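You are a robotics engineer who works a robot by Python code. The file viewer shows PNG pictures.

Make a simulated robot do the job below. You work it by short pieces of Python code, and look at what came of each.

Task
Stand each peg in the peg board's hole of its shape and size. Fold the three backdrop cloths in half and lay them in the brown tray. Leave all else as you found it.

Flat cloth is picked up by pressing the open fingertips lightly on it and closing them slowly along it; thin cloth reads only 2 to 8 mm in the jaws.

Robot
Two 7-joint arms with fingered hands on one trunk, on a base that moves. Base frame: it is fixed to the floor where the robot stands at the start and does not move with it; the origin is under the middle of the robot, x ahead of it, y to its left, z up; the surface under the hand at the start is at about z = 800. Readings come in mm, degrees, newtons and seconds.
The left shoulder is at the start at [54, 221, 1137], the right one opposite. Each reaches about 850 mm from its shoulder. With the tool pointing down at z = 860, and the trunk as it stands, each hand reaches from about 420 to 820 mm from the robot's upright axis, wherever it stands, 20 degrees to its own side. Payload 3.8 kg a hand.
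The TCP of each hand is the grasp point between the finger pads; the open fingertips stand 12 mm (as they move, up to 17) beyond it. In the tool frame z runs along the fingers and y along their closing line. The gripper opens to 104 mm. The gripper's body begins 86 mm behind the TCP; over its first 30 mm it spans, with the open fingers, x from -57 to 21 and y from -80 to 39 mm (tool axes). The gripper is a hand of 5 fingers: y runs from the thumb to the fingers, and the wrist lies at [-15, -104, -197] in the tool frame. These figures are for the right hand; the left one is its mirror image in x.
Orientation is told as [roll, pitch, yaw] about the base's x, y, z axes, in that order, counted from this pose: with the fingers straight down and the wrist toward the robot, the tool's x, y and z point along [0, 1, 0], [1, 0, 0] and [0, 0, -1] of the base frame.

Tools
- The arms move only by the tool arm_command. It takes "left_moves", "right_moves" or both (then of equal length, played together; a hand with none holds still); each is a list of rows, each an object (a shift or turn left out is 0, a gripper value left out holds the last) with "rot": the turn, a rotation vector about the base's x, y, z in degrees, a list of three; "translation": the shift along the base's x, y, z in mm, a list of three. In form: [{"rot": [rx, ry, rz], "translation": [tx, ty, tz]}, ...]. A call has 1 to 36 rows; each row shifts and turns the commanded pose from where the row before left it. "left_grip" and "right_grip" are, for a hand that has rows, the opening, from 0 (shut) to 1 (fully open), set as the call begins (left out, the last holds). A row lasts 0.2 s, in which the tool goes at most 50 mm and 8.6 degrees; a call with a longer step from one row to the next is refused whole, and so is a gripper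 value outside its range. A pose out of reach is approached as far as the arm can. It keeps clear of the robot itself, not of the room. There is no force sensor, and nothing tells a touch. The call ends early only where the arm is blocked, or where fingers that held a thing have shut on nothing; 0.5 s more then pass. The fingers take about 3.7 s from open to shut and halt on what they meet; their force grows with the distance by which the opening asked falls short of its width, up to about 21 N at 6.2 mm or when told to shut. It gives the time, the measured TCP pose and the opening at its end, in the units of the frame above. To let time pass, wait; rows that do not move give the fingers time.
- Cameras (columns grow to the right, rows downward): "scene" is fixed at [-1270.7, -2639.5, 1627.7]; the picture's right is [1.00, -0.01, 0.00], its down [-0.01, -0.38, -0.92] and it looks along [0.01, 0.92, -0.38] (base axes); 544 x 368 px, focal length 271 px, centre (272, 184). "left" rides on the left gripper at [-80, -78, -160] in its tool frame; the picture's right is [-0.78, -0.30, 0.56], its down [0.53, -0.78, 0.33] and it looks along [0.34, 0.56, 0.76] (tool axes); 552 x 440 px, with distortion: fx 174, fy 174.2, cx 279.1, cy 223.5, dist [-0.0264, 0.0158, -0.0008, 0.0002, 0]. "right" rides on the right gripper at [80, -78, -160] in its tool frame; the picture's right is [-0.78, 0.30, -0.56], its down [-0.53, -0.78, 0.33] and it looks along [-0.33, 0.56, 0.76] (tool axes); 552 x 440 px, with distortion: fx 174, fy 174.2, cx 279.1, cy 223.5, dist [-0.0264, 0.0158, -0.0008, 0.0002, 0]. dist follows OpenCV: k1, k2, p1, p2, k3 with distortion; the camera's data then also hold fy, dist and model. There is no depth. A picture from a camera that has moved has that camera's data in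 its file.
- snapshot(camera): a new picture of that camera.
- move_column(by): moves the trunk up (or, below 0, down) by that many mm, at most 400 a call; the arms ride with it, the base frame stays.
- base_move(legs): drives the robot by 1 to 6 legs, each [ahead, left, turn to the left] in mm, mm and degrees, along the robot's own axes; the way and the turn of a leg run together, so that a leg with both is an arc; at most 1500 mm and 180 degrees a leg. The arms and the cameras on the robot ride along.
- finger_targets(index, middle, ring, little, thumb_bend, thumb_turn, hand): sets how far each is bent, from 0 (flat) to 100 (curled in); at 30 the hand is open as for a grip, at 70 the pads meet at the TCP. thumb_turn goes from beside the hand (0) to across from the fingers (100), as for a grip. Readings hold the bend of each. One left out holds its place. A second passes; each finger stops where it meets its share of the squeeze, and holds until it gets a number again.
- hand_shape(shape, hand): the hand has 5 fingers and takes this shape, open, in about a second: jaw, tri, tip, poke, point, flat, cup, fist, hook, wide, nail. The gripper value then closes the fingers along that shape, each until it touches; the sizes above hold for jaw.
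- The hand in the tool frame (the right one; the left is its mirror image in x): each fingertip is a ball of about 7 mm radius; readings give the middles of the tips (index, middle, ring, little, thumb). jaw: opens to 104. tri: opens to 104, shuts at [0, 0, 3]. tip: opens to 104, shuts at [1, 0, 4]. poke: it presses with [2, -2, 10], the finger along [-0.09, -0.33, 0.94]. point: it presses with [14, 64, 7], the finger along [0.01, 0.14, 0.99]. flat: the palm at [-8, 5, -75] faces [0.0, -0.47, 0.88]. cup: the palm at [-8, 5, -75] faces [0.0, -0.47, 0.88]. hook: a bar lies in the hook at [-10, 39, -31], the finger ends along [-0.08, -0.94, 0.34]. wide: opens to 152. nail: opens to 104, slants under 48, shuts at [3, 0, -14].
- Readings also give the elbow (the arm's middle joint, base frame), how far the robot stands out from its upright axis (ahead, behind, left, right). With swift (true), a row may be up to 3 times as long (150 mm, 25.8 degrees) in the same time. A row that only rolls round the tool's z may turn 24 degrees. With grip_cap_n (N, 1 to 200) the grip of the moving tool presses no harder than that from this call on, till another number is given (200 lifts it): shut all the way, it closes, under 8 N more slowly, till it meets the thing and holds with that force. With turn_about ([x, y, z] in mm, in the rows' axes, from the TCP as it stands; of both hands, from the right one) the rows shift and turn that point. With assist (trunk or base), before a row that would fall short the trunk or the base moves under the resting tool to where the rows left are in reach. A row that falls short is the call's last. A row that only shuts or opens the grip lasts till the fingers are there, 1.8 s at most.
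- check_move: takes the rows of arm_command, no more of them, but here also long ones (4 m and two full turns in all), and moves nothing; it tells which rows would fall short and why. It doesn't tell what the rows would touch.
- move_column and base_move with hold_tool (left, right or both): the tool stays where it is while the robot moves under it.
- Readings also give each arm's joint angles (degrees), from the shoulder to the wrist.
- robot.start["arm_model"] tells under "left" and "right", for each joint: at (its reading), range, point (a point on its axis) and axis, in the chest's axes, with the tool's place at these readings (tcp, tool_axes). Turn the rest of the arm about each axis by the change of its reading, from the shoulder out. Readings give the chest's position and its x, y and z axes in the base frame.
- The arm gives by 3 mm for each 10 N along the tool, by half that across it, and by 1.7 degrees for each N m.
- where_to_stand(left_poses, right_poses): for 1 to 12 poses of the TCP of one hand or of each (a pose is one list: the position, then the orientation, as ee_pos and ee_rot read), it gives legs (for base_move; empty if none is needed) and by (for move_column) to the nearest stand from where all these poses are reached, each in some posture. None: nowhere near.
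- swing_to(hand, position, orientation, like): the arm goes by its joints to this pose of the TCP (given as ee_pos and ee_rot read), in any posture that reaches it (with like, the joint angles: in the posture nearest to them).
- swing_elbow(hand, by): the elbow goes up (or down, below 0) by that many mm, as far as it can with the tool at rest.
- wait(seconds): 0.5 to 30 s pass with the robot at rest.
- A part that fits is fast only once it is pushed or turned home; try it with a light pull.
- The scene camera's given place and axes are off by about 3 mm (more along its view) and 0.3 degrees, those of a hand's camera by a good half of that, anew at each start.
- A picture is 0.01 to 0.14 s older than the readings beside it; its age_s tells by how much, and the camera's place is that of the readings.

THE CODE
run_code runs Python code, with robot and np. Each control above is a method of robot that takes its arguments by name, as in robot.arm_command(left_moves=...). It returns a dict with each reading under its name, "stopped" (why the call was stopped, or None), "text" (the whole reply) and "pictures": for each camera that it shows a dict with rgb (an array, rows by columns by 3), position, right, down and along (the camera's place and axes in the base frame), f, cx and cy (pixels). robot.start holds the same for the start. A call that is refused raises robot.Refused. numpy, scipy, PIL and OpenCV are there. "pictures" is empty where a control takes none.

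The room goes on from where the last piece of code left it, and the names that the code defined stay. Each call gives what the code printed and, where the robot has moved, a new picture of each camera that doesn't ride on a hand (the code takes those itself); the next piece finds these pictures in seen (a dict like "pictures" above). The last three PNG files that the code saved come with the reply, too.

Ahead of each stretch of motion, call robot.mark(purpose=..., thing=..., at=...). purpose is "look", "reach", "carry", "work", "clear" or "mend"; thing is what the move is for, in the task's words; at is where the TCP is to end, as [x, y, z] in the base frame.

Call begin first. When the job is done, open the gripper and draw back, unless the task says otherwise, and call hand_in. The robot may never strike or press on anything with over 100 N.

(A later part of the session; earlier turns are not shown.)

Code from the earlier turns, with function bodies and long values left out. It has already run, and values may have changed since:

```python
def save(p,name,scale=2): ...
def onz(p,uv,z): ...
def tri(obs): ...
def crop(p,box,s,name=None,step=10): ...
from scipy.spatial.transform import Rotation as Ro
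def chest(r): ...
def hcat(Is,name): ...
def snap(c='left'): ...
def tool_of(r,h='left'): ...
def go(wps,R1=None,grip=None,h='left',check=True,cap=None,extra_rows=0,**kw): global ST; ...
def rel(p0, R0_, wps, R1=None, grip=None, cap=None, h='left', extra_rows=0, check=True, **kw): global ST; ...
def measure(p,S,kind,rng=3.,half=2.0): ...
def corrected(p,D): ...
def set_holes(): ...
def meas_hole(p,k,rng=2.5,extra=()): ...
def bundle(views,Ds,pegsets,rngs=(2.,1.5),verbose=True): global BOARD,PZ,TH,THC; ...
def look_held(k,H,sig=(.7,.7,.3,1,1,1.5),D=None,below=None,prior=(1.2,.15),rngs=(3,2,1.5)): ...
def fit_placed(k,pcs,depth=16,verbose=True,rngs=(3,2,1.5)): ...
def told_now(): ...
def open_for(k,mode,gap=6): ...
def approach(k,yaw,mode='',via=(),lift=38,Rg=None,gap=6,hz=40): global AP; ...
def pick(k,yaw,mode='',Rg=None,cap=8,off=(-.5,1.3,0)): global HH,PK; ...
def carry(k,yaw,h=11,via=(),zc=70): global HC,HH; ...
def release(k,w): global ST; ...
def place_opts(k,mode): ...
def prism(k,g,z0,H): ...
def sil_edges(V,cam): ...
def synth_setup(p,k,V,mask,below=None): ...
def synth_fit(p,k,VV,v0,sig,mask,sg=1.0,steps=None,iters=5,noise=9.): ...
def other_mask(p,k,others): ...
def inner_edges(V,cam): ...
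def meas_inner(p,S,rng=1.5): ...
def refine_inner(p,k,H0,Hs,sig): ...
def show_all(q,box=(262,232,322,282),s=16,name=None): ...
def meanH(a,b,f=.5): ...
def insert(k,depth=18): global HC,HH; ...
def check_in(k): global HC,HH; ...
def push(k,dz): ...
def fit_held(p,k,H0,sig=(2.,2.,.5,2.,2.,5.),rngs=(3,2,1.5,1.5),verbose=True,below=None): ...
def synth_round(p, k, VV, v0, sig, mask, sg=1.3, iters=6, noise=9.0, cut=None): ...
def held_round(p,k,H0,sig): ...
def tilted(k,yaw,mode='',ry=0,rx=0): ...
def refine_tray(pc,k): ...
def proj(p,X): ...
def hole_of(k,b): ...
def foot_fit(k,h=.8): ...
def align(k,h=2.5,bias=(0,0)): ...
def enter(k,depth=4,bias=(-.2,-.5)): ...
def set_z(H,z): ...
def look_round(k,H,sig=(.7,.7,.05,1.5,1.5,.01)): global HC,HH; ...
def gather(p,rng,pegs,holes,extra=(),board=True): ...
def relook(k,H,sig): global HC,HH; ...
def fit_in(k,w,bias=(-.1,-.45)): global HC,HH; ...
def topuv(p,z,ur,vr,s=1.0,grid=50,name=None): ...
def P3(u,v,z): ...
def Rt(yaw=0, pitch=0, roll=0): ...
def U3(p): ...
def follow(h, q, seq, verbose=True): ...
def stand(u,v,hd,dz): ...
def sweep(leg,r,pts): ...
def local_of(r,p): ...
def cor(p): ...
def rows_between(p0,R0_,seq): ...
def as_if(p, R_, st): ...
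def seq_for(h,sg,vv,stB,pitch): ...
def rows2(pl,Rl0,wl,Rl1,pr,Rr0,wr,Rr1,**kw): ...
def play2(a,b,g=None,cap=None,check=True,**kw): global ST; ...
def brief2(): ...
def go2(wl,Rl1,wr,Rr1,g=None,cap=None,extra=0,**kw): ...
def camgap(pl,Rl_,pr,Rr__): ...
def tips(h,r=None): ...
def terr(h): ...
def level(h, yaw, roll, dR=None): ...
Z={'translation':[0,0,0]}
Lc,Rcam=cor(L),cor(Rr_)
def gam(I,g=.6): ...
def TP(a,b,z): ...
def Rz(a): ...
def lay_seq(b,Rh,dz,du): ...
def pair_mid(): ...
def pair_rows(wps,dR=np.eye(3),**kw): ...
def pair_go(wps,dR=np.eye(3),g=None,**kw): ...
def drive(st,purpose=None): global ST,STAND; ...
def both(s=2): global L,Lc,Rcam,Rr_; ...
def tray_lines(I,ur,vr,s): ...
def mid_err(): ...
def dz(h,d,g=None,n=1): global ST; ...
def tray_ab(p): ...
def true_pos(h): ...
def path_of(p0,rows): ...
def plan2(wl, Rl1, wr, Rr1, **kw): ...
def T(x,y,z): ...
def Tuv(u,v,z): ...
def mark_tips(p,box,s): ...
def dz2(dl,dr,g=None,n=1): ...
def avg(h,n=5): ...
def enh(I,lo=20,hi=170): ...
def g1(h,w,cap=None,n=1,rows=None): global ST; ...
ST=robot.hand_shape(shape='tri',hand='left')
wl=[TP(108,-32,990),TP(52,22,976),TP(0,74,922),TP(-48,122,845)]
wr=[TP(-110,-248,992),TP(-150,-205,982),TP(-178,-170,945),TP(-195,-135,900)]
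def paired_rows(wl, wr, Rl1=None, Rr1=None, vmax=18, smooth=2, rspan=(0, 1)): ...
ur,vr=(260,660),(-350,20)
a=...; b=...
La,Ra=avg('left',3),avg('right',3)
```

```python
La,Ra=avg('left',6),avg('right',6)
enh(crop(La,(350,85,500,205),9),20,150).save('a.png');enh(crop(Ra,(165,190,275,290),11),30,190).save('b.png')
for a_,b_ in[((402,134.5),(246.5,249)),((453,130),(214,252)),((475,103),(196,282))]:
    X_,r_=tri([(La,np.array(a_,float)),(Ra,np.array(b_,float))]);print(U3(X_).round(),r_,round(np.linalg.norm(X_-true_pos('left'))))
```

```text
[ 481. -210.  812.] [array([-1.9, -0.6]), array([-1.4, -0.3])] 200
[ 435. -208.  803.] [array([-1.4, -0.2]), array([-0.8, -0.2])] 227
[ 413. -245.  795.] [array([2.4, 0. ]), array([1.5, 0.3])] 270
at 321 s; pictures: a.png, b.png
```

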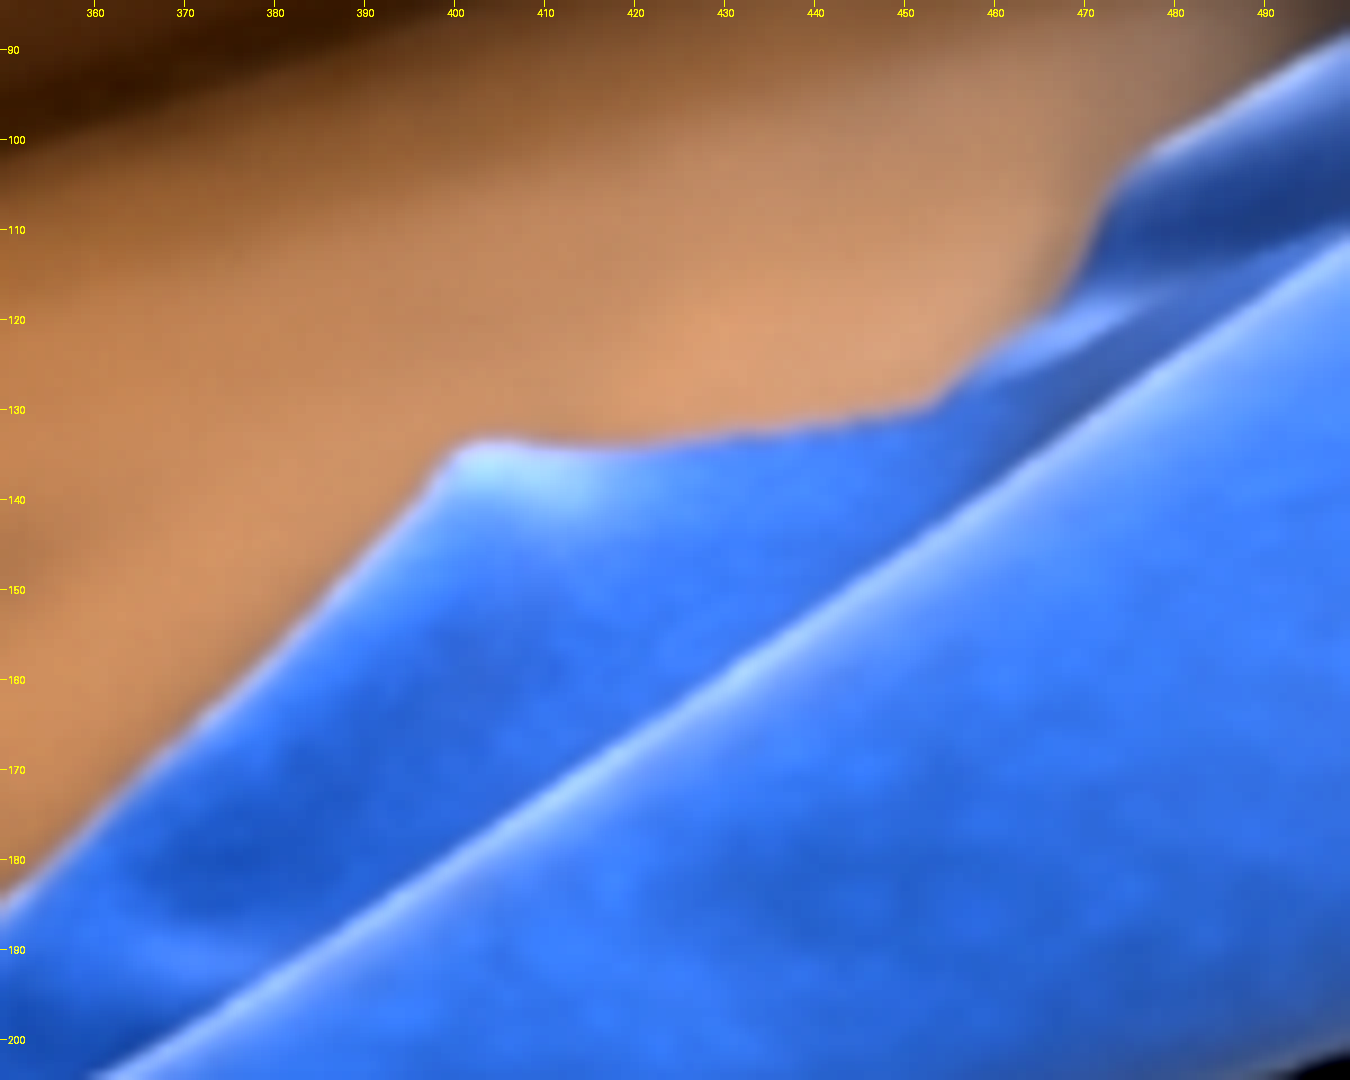

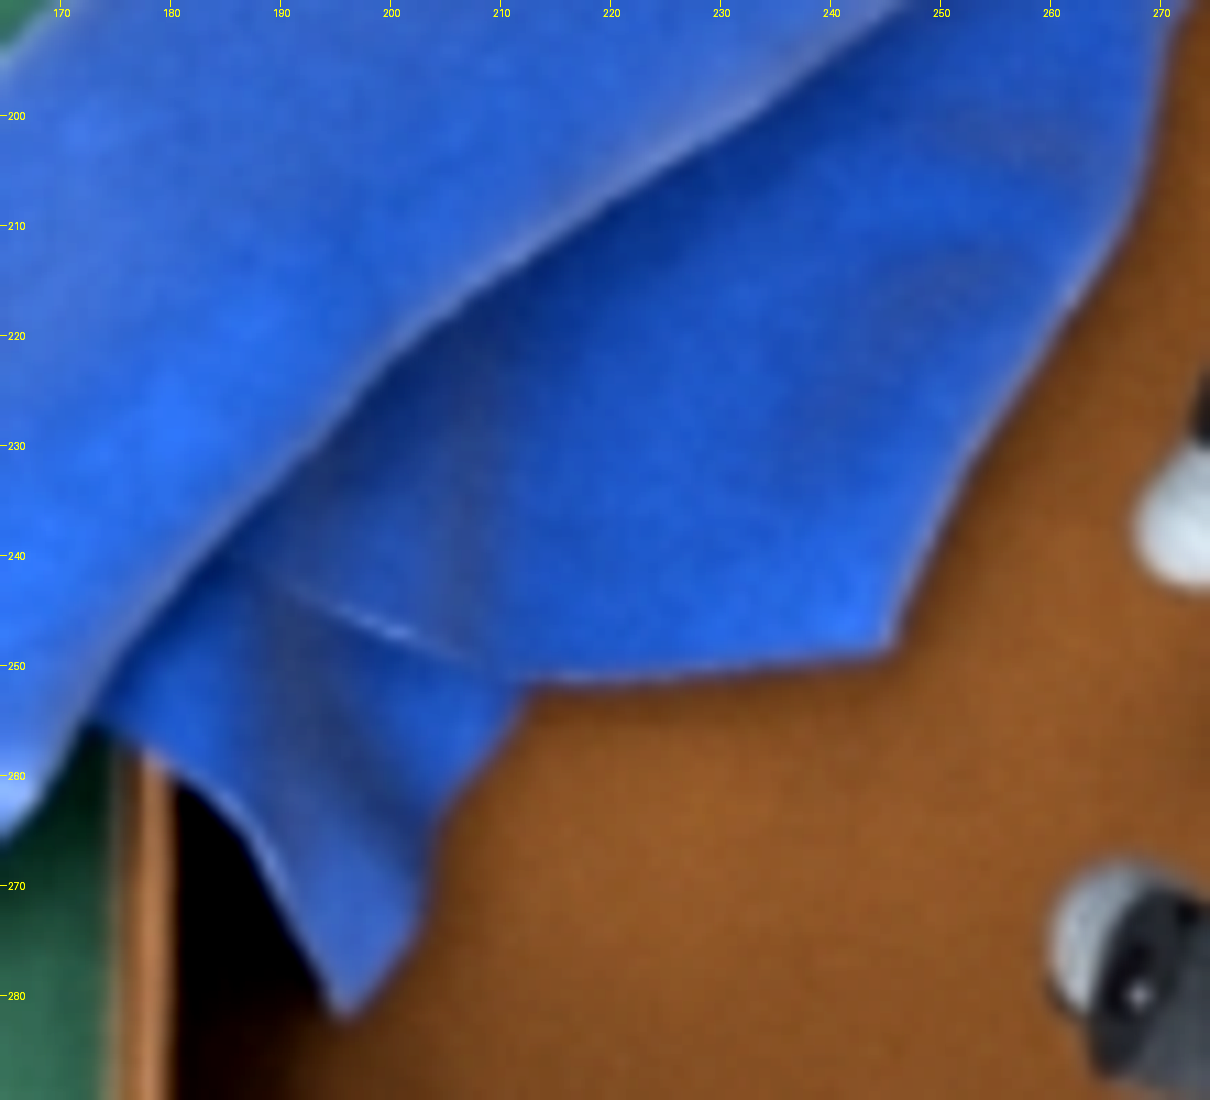

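```python
robot.mark(purpose='mend',thing='blue backdrop cloth',at=[float(v) for v in TP(60,70,1060)])
a,b=paired_rows([TP(62,110,950),TP(60,70,1060)],[TP(-40,-95,900),TP(-45,-115,905)],vmax=22)
play2(a,b);La,Ra=avg('left',3),avg('right',3);save(La,'l.png');save(Ra,'r.png')
S=snap('scene');crop(S,(400,90,500,190),9,'s.png');
```

```text
span [231. 230. 228. 227. 228. 229. 231. 235. 239. 243. 249. 256. 261. 263.]
left uvz [ 583.4 -100.2 1068.5] rpy [-3.0, -2.0, -73.5] w 5.1 q [ 73.  32. -74.  81.  75. -54.   4.] elb [ 343.  269. 1249.] bend [69.0, 70.0, 100.0, 100.0, 68.0, 100.0]
right uvz [ 459.6 -281.3  902.4] rpy [0.3, -1.5, 35.9] w 28.9 q [ 37.  42. -50.  83.  82. -56. -48.] elb [  91. -449. 1147.] bend [58.0, 58.0, 95.0, 96.0, 59.0, 100.0]
t 324.4 chest z 1321.5 out [640.0, 380.0, 430.0, 480.0]
at 326 s; pictures: scene, l.png, r.png, s.png
```

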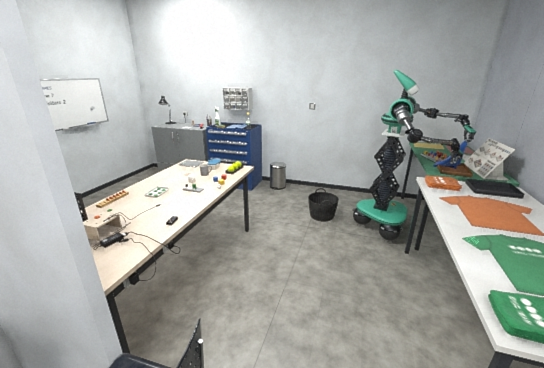

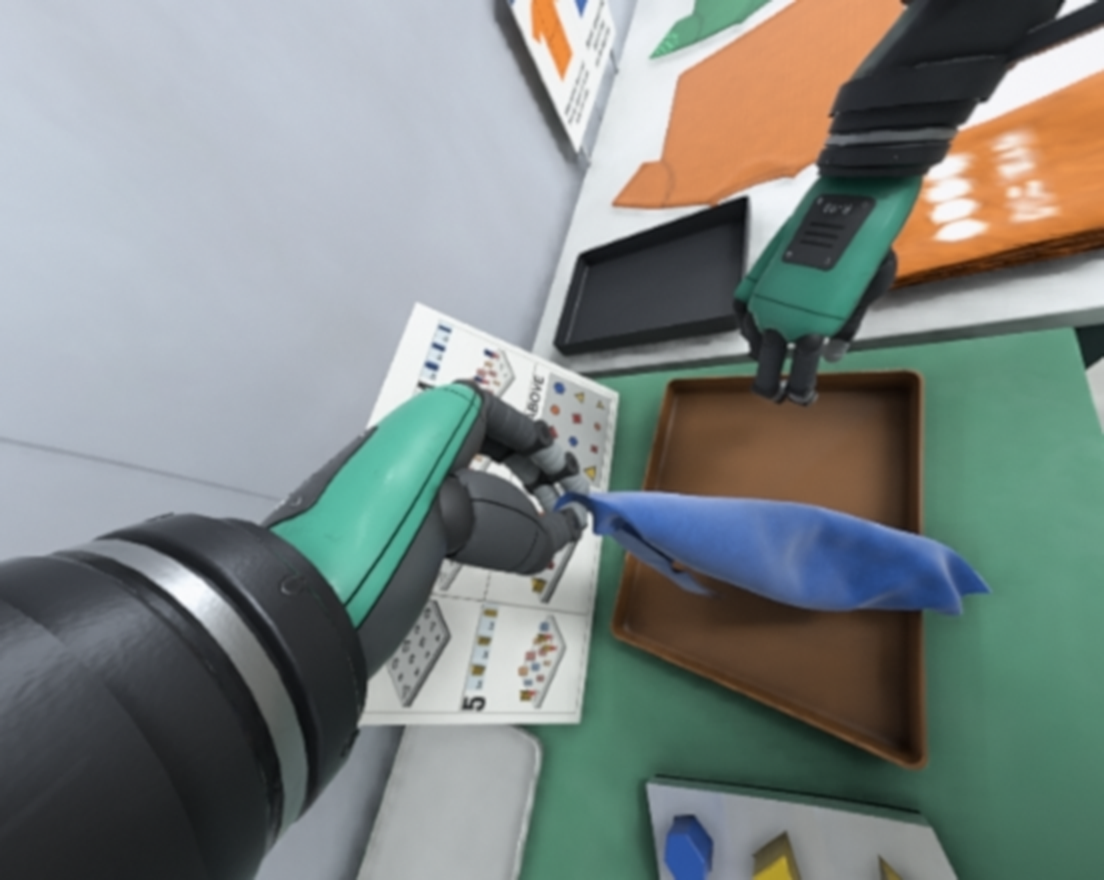

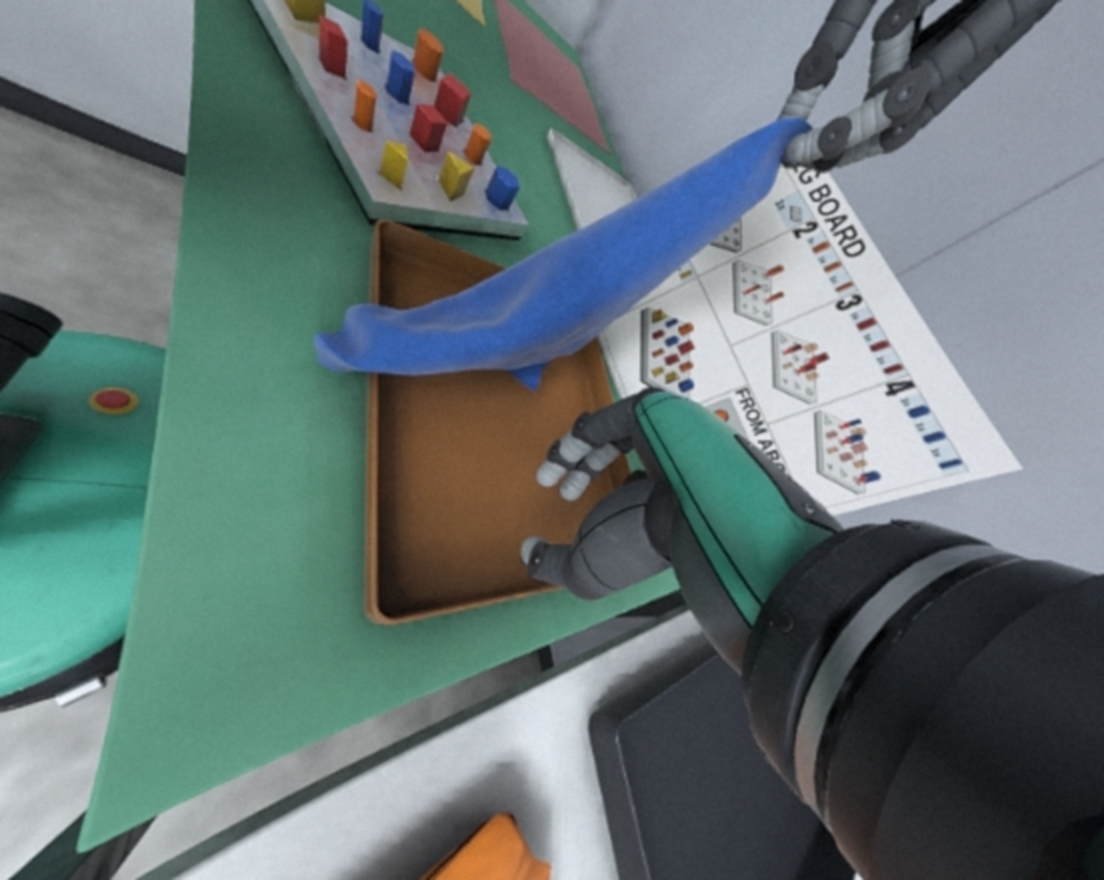

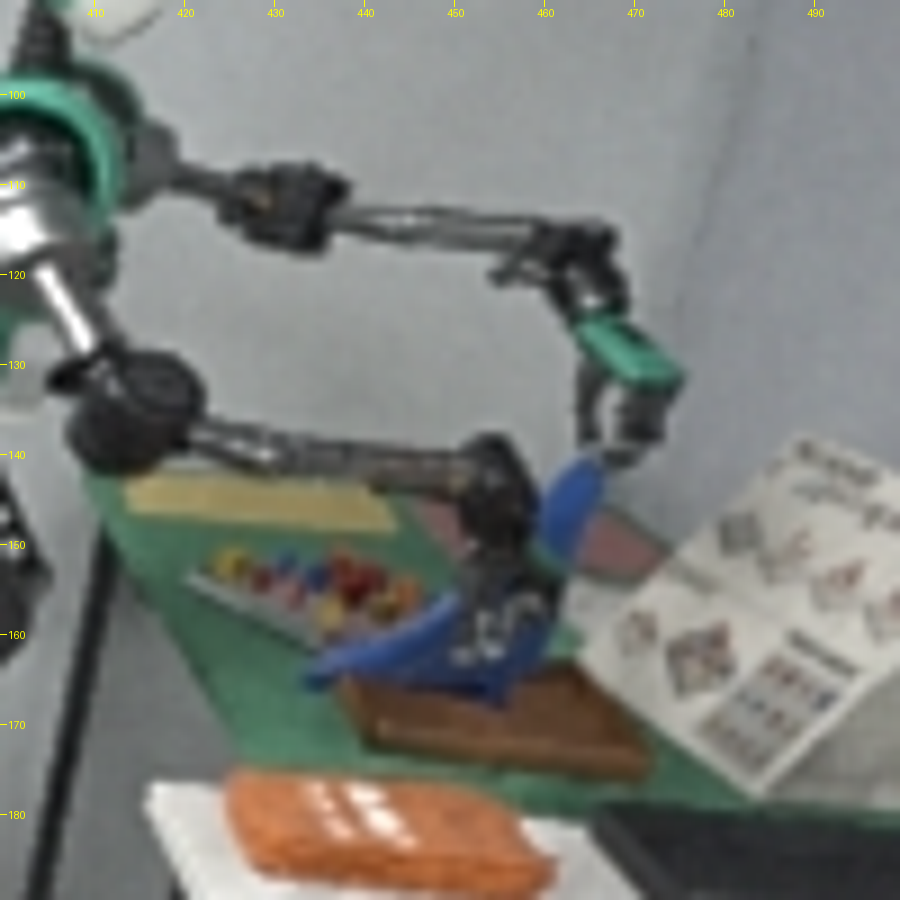

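```python
import time, inspect
print(list(ST.keys()))
both()
```

```text
['stopped', 'text', 'time', 'left_ee_pos', 'left_ee_rot', 'left_gripper_width', 'left_shape', 'left_bend', 'left_fingertips', 'left_joint angles', 'left_elbow', 'right_ee_pos', 'right_ee_rot', 'right_gripper_width', 'right_shape', 'right_bend', 'right_fingertips', 'right_joint angles', 'right_elbow', "left joints allow a turn about the tool's z of", "right joints allow a turn about the tool's z of", 'trunk travel left (down, up)', 'robot x, y, heading', 'stands out', 'chest position', 'chest axes', 'pictures']
at 326 s; pictures: l.png, r.png
```

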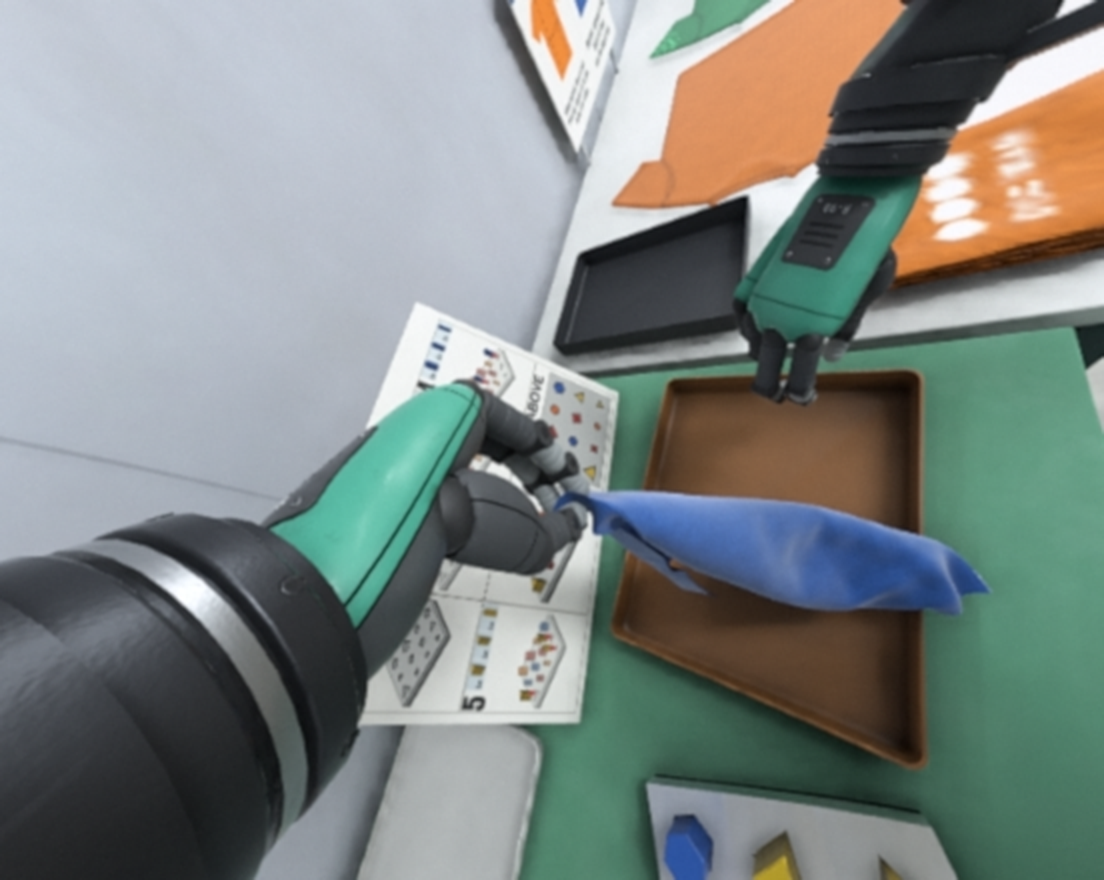

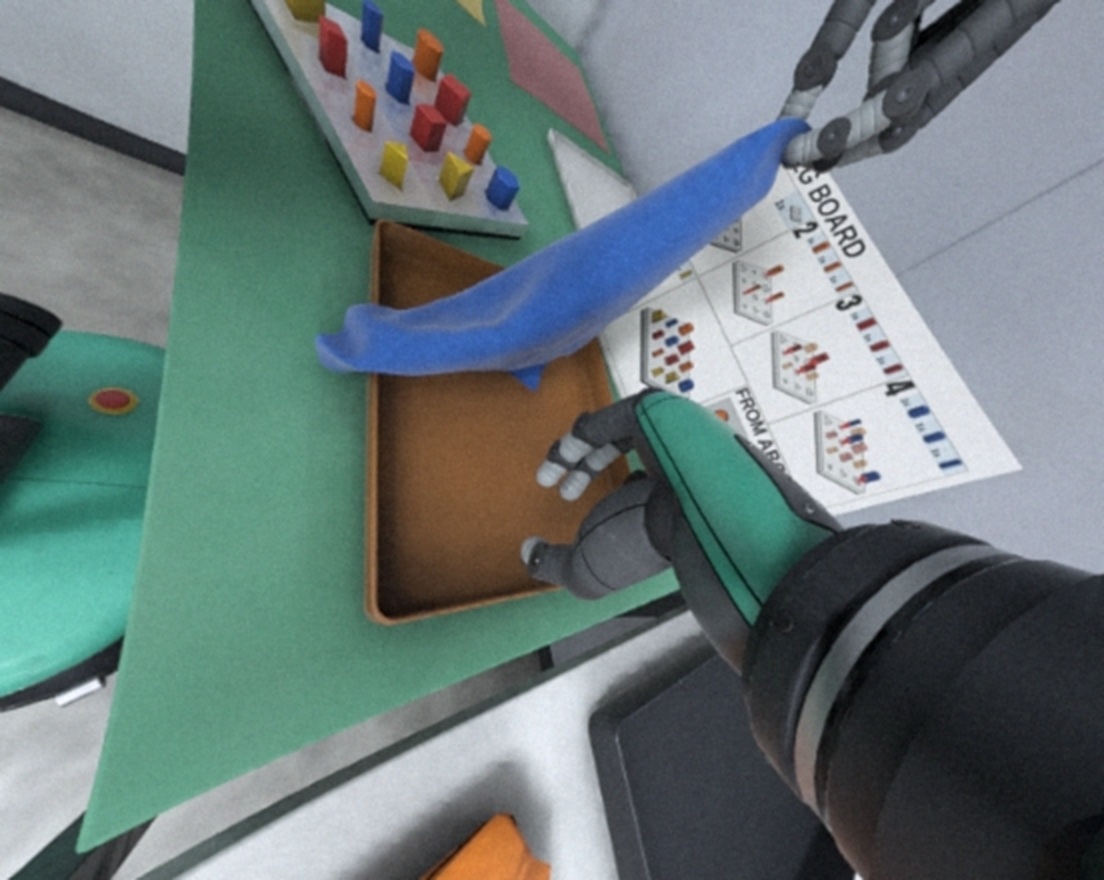

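```python
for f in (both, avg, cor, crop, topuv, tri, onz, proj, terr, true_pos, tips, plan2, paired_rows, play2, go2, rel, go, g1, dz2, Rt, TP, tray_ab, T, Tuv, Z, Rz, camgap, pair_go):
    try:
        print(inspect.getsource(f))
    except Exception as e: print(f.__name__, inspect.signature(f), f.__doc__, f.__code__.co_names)
La=avg('left',6); Ra=avg('right',6)
crop(La,(270,220,510,340),5,'a.png'); crop(Ra,(150,40,420,220),4,'b.png')
```

```text
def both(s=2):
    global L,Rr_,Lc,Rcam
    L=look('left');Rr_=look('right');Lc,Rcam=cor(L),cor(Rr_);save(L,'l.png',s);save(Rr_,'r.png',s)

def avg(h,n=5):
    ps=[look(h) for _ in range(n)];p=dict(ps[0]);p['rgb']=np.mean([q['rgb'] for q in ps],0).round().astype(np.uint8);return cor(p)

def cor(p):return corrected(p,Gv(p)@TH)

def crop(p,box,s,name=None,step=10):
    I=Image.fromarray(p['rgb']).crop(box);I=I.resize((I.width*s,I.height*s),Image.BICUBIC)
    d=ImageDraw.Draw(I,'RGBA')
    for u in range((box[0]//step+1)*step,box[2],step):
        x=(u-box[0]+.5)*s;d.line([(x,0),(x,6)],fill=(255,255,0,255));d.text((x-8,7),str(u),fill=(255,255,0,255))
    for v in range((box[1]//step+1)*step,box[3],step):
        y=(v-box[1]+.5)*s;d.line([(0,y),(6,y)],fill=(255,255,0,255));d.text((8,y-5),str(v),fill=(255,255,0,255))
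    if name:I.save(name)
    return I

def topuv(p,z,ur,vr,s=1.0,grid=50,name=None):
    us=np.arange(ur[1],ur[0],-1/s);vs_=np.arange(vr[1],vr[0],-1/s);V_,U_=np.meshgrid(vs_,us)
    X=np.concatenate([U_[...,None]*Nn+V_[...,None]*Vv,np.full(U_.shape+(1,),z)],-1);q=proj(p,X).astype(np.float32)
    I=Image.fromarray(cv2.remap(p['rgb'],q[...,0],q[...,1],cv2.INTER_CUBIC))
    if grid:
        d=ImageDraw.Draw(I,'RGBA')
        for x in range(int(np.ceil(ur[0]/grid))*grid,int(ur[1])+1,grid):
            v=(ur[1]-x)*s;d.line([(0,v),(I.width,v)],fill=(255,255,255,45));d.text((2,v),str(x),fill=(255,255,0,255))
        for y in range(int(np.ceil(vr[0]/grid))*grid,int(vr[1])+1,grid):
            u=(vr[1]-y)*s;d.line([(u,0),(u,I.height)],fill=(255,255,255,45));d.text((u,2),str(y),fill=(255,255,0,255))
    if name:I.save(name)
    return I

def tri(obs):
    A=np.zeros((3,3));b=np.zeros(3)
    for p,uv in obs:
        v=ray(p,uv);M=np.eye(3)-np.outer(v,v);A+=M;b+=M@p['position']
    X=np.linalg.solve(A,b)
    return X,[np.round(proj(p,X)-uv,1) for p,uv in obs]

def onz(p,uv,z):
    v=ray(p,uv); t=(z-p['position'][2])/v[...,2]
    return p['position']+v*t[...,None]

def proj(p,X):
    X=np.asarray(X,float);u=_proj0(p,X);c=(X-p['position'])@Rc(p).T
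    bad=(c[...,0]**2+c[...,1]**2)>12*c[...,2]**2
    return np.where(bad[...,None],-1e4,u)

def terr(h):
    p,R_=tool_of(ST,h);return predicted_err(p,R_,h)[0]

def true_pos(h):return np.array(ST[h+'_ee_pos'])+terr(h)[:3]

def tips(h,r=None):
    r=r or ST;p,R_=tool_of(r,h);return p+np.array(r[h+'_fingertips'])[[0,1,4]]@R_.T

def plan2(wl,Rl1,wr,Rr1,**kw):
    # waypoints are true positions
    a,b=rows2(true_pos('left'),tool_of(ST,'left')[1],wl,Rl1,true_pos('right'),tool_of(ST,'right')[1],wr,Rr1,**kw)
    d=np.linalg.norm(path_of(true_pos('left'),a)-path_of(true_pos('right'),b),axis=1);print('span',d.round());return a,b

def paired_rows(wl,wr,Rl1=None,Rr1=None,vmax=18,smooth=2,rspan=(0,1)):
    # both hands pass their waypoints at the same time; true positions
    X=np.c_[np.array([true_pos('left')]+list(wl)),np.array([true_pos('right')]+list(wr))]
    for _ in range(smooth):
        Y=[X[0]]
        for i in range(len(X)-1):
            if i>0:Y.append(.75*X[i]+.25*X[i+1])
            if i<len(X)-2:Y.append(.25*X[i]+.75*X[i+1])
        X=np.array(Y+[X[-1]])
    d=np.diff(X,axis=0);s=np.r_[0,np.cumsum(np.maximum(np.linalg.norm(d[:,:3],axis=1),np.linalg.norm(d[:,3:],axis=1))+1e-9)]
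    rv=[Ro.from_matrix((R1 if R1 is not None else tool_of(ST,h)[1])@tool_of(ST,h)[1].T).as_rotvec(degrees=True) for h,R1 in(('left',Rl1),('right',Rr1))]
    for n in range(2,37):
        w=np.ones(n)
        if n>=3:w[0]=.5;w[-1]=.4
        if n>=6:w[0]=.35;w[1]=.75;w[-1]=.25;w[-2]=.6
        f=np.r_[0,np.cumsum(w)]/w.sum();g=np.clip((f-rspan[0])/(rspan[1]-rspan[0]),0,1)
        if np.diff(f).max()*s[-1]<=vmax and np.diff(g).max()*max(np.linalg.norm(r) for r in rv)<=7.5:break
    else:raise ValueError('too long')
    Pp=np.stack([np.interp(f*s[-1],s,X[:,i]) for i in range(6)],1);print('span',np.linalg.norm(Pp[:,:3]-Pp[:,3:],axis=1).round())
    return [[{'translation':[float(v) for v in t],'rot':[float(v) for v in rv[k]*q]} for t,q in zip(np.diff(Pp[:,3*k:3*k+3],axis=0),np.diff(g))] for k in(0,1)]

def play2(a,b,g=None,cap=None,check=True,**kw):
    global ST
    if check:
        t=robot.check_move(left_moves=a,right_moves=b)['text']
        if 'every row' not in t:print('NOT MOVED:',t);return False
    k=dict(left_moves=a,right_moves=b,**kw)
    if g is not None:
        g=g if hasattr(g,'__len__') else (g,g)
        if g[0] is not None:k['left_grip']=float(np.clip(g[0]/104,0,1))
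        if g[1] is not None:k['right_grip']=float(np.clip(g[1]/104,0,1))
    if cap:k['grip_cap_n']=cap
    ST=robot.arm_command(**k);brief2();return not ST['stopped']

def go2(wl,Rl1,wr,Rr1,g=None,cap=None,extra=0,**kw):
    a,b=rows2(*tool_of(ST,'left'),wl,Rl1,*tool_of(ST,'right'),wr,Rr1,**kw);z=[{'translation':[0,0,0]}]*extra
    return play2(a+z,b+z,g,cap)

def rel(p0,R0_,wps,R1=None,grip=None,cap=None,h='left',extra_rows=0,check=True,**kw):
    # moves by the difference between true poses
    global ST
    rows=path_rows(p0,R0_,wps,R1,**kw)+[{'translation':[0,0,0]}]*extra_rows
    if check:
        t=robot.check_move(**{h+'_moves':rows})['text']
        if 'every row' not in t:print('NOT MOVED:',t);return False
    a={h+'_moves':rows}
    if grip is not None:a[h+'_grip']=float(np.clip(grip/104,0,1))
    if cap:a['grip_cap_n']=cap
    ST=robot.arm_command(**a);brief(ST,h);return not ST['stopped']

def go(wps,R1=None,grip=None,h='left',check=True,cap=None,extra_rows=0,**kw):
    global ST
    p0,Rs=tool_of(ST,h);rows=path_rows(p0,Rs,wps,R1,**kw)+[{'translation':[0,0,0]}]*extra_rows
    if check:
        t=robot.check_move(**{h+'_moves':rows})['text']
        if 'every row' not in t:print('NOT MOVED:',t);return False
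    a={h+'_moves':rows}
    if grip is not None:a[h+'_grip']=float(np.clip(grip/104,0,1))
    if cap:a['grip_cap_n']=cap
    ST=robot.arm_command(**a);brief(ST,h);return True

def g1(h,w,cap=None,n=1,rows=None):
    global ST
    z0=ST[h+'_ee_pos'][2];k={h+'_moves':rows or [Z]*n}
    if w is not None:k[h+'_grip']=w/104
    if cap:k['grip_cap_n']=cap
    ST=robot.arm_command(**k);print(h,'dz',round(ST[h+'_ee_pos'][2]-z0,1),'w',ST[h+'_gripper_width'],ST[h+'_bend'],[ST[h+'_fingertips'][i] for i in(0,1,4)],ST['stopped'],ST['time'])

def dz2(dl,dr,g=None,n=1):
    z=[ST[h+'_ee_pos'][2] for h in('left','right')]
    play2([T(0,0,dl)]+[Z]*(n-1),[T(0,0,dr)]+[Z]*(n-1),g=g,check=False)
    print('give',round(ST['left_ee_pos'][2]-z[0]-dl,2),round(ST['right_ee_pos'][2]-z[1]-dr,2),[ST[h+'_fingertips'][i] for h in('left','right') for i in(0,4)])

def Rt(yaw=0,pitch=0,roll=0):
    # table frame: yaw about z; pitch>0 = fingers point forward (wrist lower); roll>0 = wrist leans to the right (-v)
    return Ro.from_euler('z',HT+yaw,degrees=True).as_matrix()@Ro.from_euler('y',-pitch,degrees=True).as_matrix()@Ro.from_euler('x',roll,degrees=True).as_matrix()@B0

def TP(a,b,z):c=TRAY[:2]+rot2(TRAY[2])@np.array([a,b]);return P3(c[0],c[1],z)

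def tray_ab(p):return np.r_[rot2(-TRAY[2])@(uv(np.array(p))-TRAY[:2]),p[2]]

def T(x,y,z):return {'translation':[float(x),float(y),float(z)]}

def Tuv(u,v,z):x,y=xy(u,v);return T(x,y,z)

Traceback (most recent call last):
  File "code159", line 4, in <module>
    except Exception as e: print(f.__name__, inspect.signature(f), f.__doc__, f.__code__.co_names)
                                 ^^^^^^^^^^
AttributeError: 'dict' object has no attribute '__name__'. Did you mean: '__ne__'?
at 326 s; pictures: none, as the robot has not moved
```

```python
La=avg('left',6); Ra=avg('right',6)
crop(La,(270,220,510,340),5,'a.png'); crop(Ra,(150,40,420,220),4,'b.png')
```

```text
at 326 s; pictures: a.png, b.png
```

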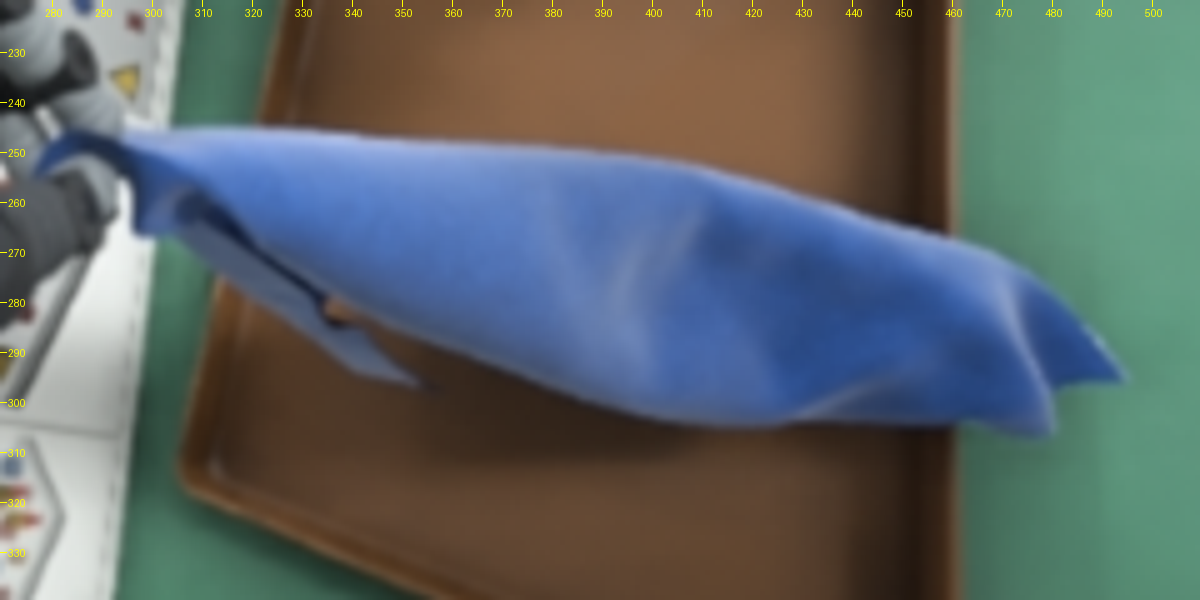

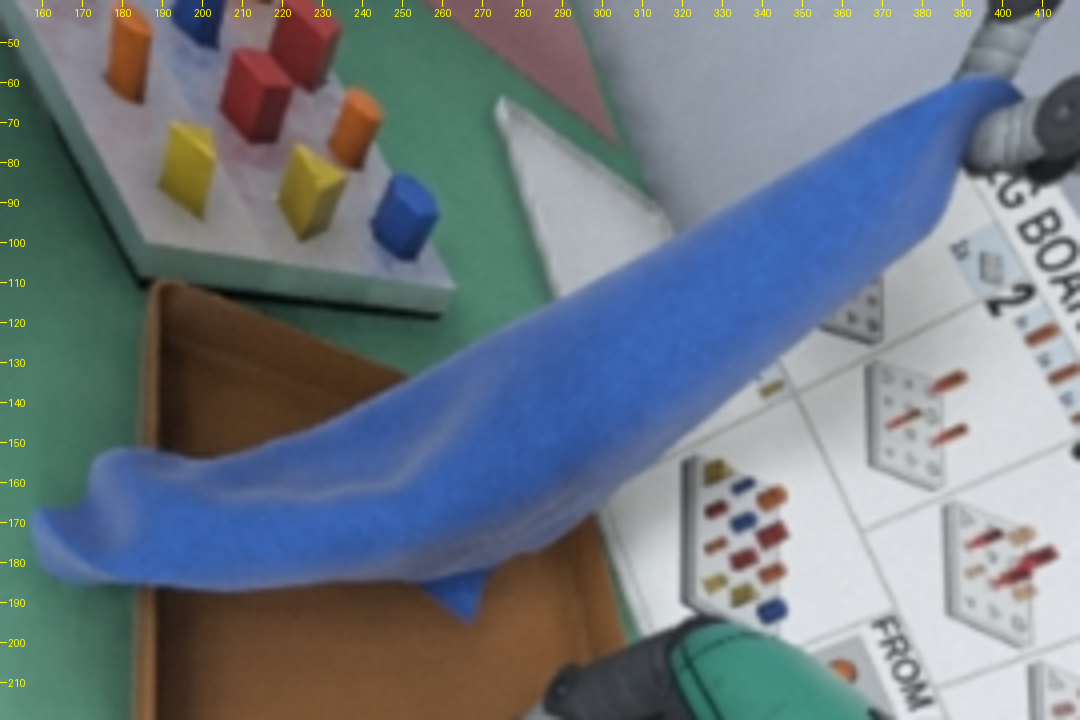

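```python
pl=true_pos('left');print(tray_ab(pl),U3(La['position']),U3(Ra['position']))
for nm,a,b in [('tipA',(356,297),(267,195)),('NR',(495,295),(157,168)),('bump',(480,306),(175,153))]:
    X,e=tri([(La,np.array(a,float)),(Ra,np.array(b,float))]);print(nm,tray_ab(X).round(),e,round(np.linalg.norm(X-pl)))
def ray_pts(p,px,zs):
    for z in zs:
        X=onz(p,np.array(px,float),z);print(z,tray_ab(X).round(),round(np.linalg.norm(X-pl)),proj(La,X).round(),proj(Ra,X).round())
print('left ray');ray_pts(La,(356,297),[805,820,840,860,880,900,930])
print('right ray');ray_pts(Ra,(267,195),[805,820,840,860,880,900])
s=snap('scene') if False else None
S_=robot.snapshot(camera='scene')['pictures']['scene'];c=proj(S_,TP(0,0,900));print(c)
crop(S_,(int(c[0])-30,int(c[1])-25,int(c[0])+30,int(c[1])+25),16,'c.png')
```

```text
[  62.66   70.07 1059.83] [ 477.5   -71.83 1221.02] [ 348.56 -301.05 1064.69]
tipA [ 52.  78. 751.] [array([-6.3, -7.8]), array([-6.9, -5.2])] 310
NR [-157.   30.  821.] [array([0.2, 0.1]), array([0.1, 0.1])] 327
bump [-138.   51.  835.] [array([-0.7, -0.3]), array([-0.5, -0.3])] 302
left ray
805 [ 26.  91. 805.] 258 [356. 297.] [261. 170.]
820 [ 24.  91. 820.] 244 [356. 297.] [264. 165.]
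840 [ 21.  91. 840.] 225 [356. 297.] [267. 159.]
860 [ 17.  91. 860.] 206 [356. 297.] [271. 152.]
880 [ 14.  91. 880.] 187 [356. 297.] [276. 144.]
900 [ 11.  91. 900.] 169 [356. 297.] [280. 135.]
930 [  6.  91. 930.] 143 [356. 297.] [289. 120.]
right ray
805 [ 31.  30. 805.] 260 [359. 267.] [267. 195.]
820 [ 20.  19. 820.] 249 [364. 262.] [267. 195.]
840 [  6.   6. 840.] 236 [371. 255.] [267. 195.]
860 [ -8.  -8. 860.] 226 [380. 247.] [267. 195.]
880 [-23. -21. 880.] 219 [389. 238.] [267. 195.]
900 [-37. -35. 900.] 216 [400. 227.] [267. 195.]
[457.33 159.82]
at 326 s; pictures: c.png
```

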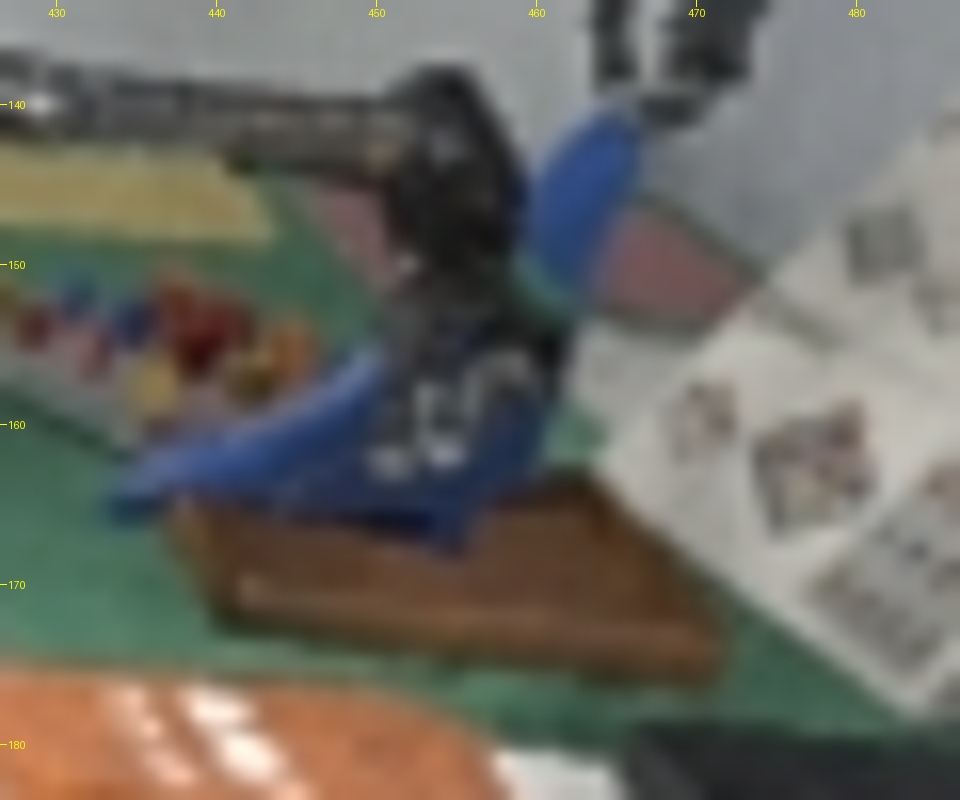

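```python
Ss=[robot.snapshot(camera='scene')['pictures']['scene'] for _ in range(12)]
Sa=dict(Ss[0]);Sa['rgb']=np.mean([q['rgb'] for q in Ss],0).round().astype(np.uint8)
for z in (805,820,840,860):
    X=onz(Ra,np.array((267,195.)),z);print(z,proj(Sa,X).round(1))
for z in (805,820,840,860,880):
    X=onz(La,np.array((356,297.)),z);print('l',z,proj(Sa,X).round(1))
print('NR',proj(Sa,TP(-157,30,821)).round(1),'pinch',proj(Sa,pl).round(1))
for a in(-121,121):
    for b in(-160,160):print(a,b,proj(Sa,TP(a,b,828)).round(1))
crop(Sa,(427,135,487,185),16,'c.png')
I=gam(crop(La,(285,240,375,315),12),.6);I.save('a.png')
I=gam(crop(Ra,(225,130,335,210),10),.7);I.save('b.png')
```

```text
805 [457.8 169.2]
820 [457.2 167.8]
840 [456.2 166. ]
860 [455.3 164.2]
l 805 [455.8 167.1]
l 820 [455.9 165.6]
l 840 [456.1 163.5]
l 860 [456.2 161.4]
l 880 [456.4 159.3]
NR [435.1 165.1] pinch [468.4 141.3]
-121 -160 [443.1 171.2]
-121 160 [437.4 161. ]
121 -160 [475.9 174.8]
121 160 [466.5 163.8]
at 326 s; pictures: c.png, a.png, b.png
```

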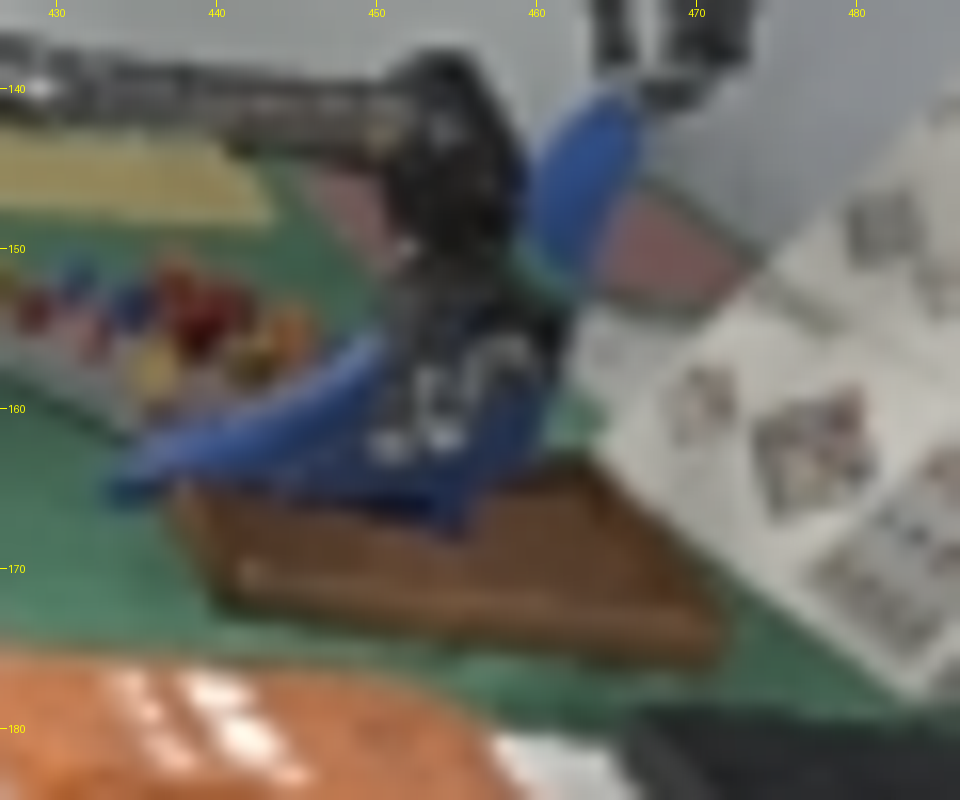

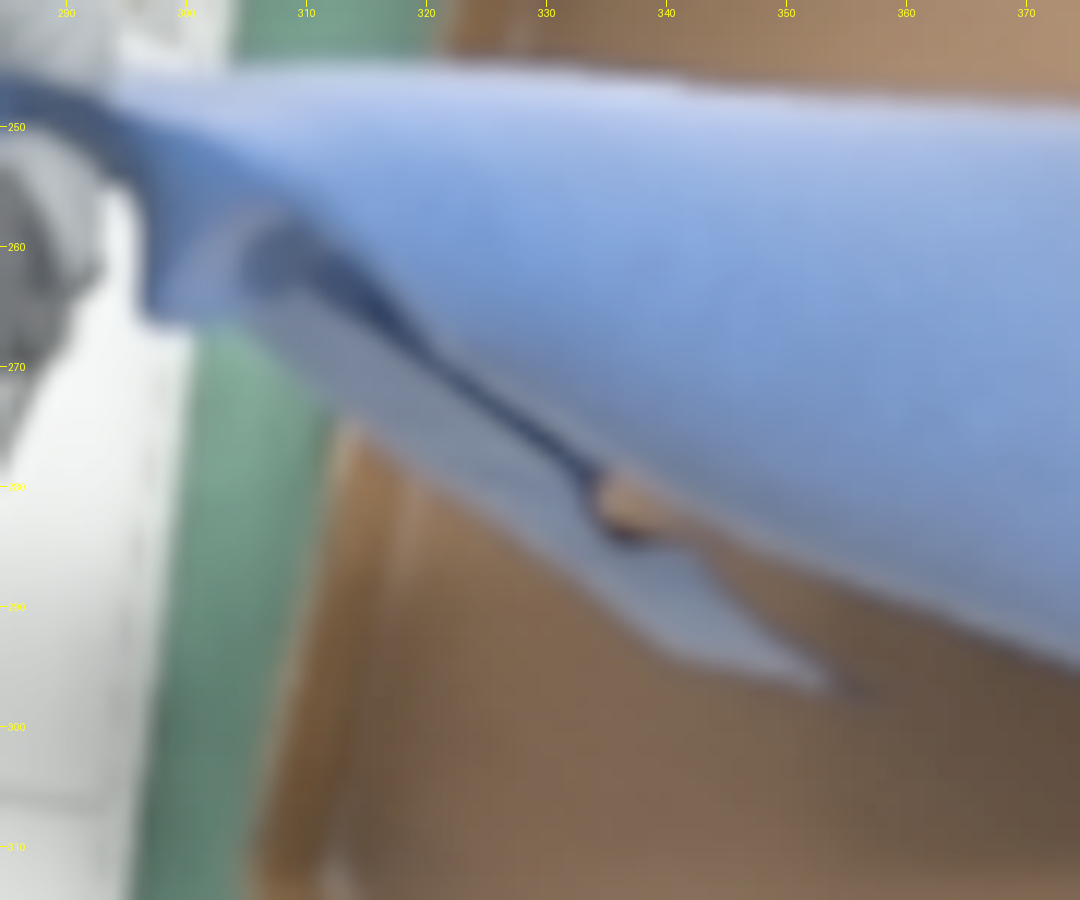

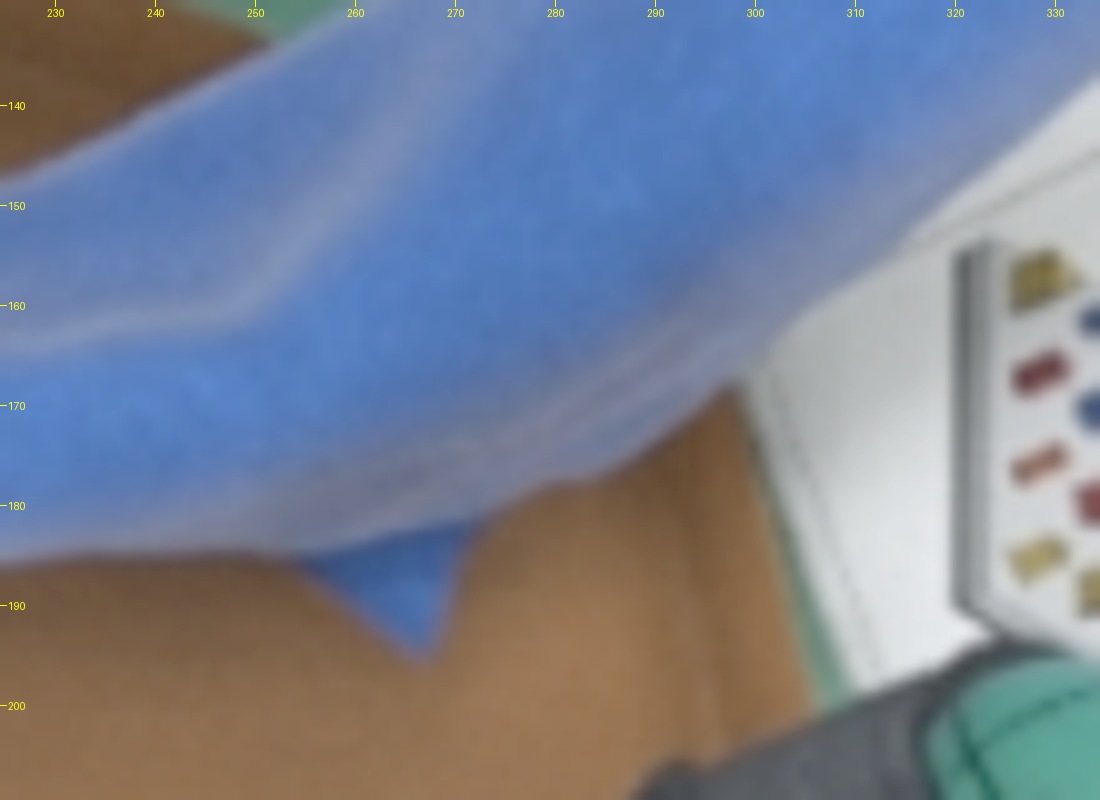

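```python
print(ST['left_joint angles'],ST['right_joint angles'],ST["left joints allow a turn about the tool's z of"],ST['robot x, y, heading'],ST['stands out'])
ch=chest(ST)
for yw in(-75,-90,-100):
    print('yaw',yw)
    seq=[(TP(60,80,1190),Rt(yw,0,0),ch),(TP(20,40,1120),Rt(yw,0,0),ch),(TP(-70,-40,1020),Rt(yw,0,0),ch),(TP(-120,-60,930),Rt(yw,0,0),ch),(TP(-130,30,890),Rt(yw,0,0),ch)]
    o=follow('left',np.array(ST['left_joint angles']),seq)
```

```text
[73.0, 32.1, -74.2, 81.0, 74.6, -54.4, 4.3] [37.3, 42.4, -49.5, 82.7, 81.9, -55.8, -48.1] [60.0, -130.0] [1.4, -23.8, -30.6] [640.0, 380.0, 430.0, 480.0]
yaw -75
  left [ 578.  -90. 1190.] q [ 82.  28. -64.  74.  89. -74. -21.] e 0.0 elb [ 355.  250. 1292.] mg 41
  left [ 535. -127. 1120.] q [ 74.  28. -68.  84.  82. -66. -13.] e 0.0 elb [ 349.  251. 1256.] mg 49
  left [ 440. -201. 1020.] q [ 63.  21. -74.  92.  62. -59.   3.] e 0.0 elb [ 333.  219. 1196.] mg 44
  left [ 389. -217.  930.] q [ 49.  17. -74.  92.  47. -55.   6.] e 0.0 elb [ 295.  206. 1135.] mg 40
  left [ 385. -127.  890.] q [ 37.  31. -67. 101.  46. -52.  -3.] e 0.0 elb [ 256.  285. 1115.] mg 43
yaw -90
  left [ 578.  -90. 1190.] q [ 83.  24. -63.  64.  97. -80. -41.] e 0.0 elb [ 359.  228. 1296.] mg 35
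  left [ 535. -127. 1120.] q [ 74.  25. -65.  75.  91. -71. -34.] e 0.0 elb [ 352.  233. 1255.] mg 44
  left [ 440. -201. 1020.] q [ 63.  19. -71.  86.  75. -61. -20.] e 0.0 elb [ 333.  209. 1196.] mg 42
  left [ 389. -217.  930.] q [ 50.  16. -73.  86.  62. -55. -17.] e 0.0 elb [ 300.  199. 1141.] mg 39
  left [ 385. -127.  890.] q [ 39.  30. -67.  96.  62. -54. -26.] e 0.0 elb [ 265.  276. 1120.] mg 48
yaw -100
  left [ 578.  -90. 1190.] q [ 84.  20. -63.  56. 101. -85. -53.] e 0.0 elb [ 361.  208. 1302.] mg 30
  left [ 535. -127. 1120.] q [ 75.  22. -65.  69.  96. -76. -47.] e 0.0 elb [ 354.  217. 1259.] mg 39
  left [ 440. -201. 1020.] q [ 63.  17. -70.  81.  82. -64. -34.] e 0.0 elb [ 335.  198. 1198.] mg 40
  left [ 389. -217.  930.] q [ 52.  14. -72.  82.  71. -57. -32.] e 0.0 elb [ 304.  190. 1146.] mg 37
  left [ 385. -127.  890.] q [ 41.  28. -67.  92.  70. -57. -40.] e 0.0 elb [ 273.  267. 1124.] mg 51
at 326 s; pictures: none, as the robot has not moved
```

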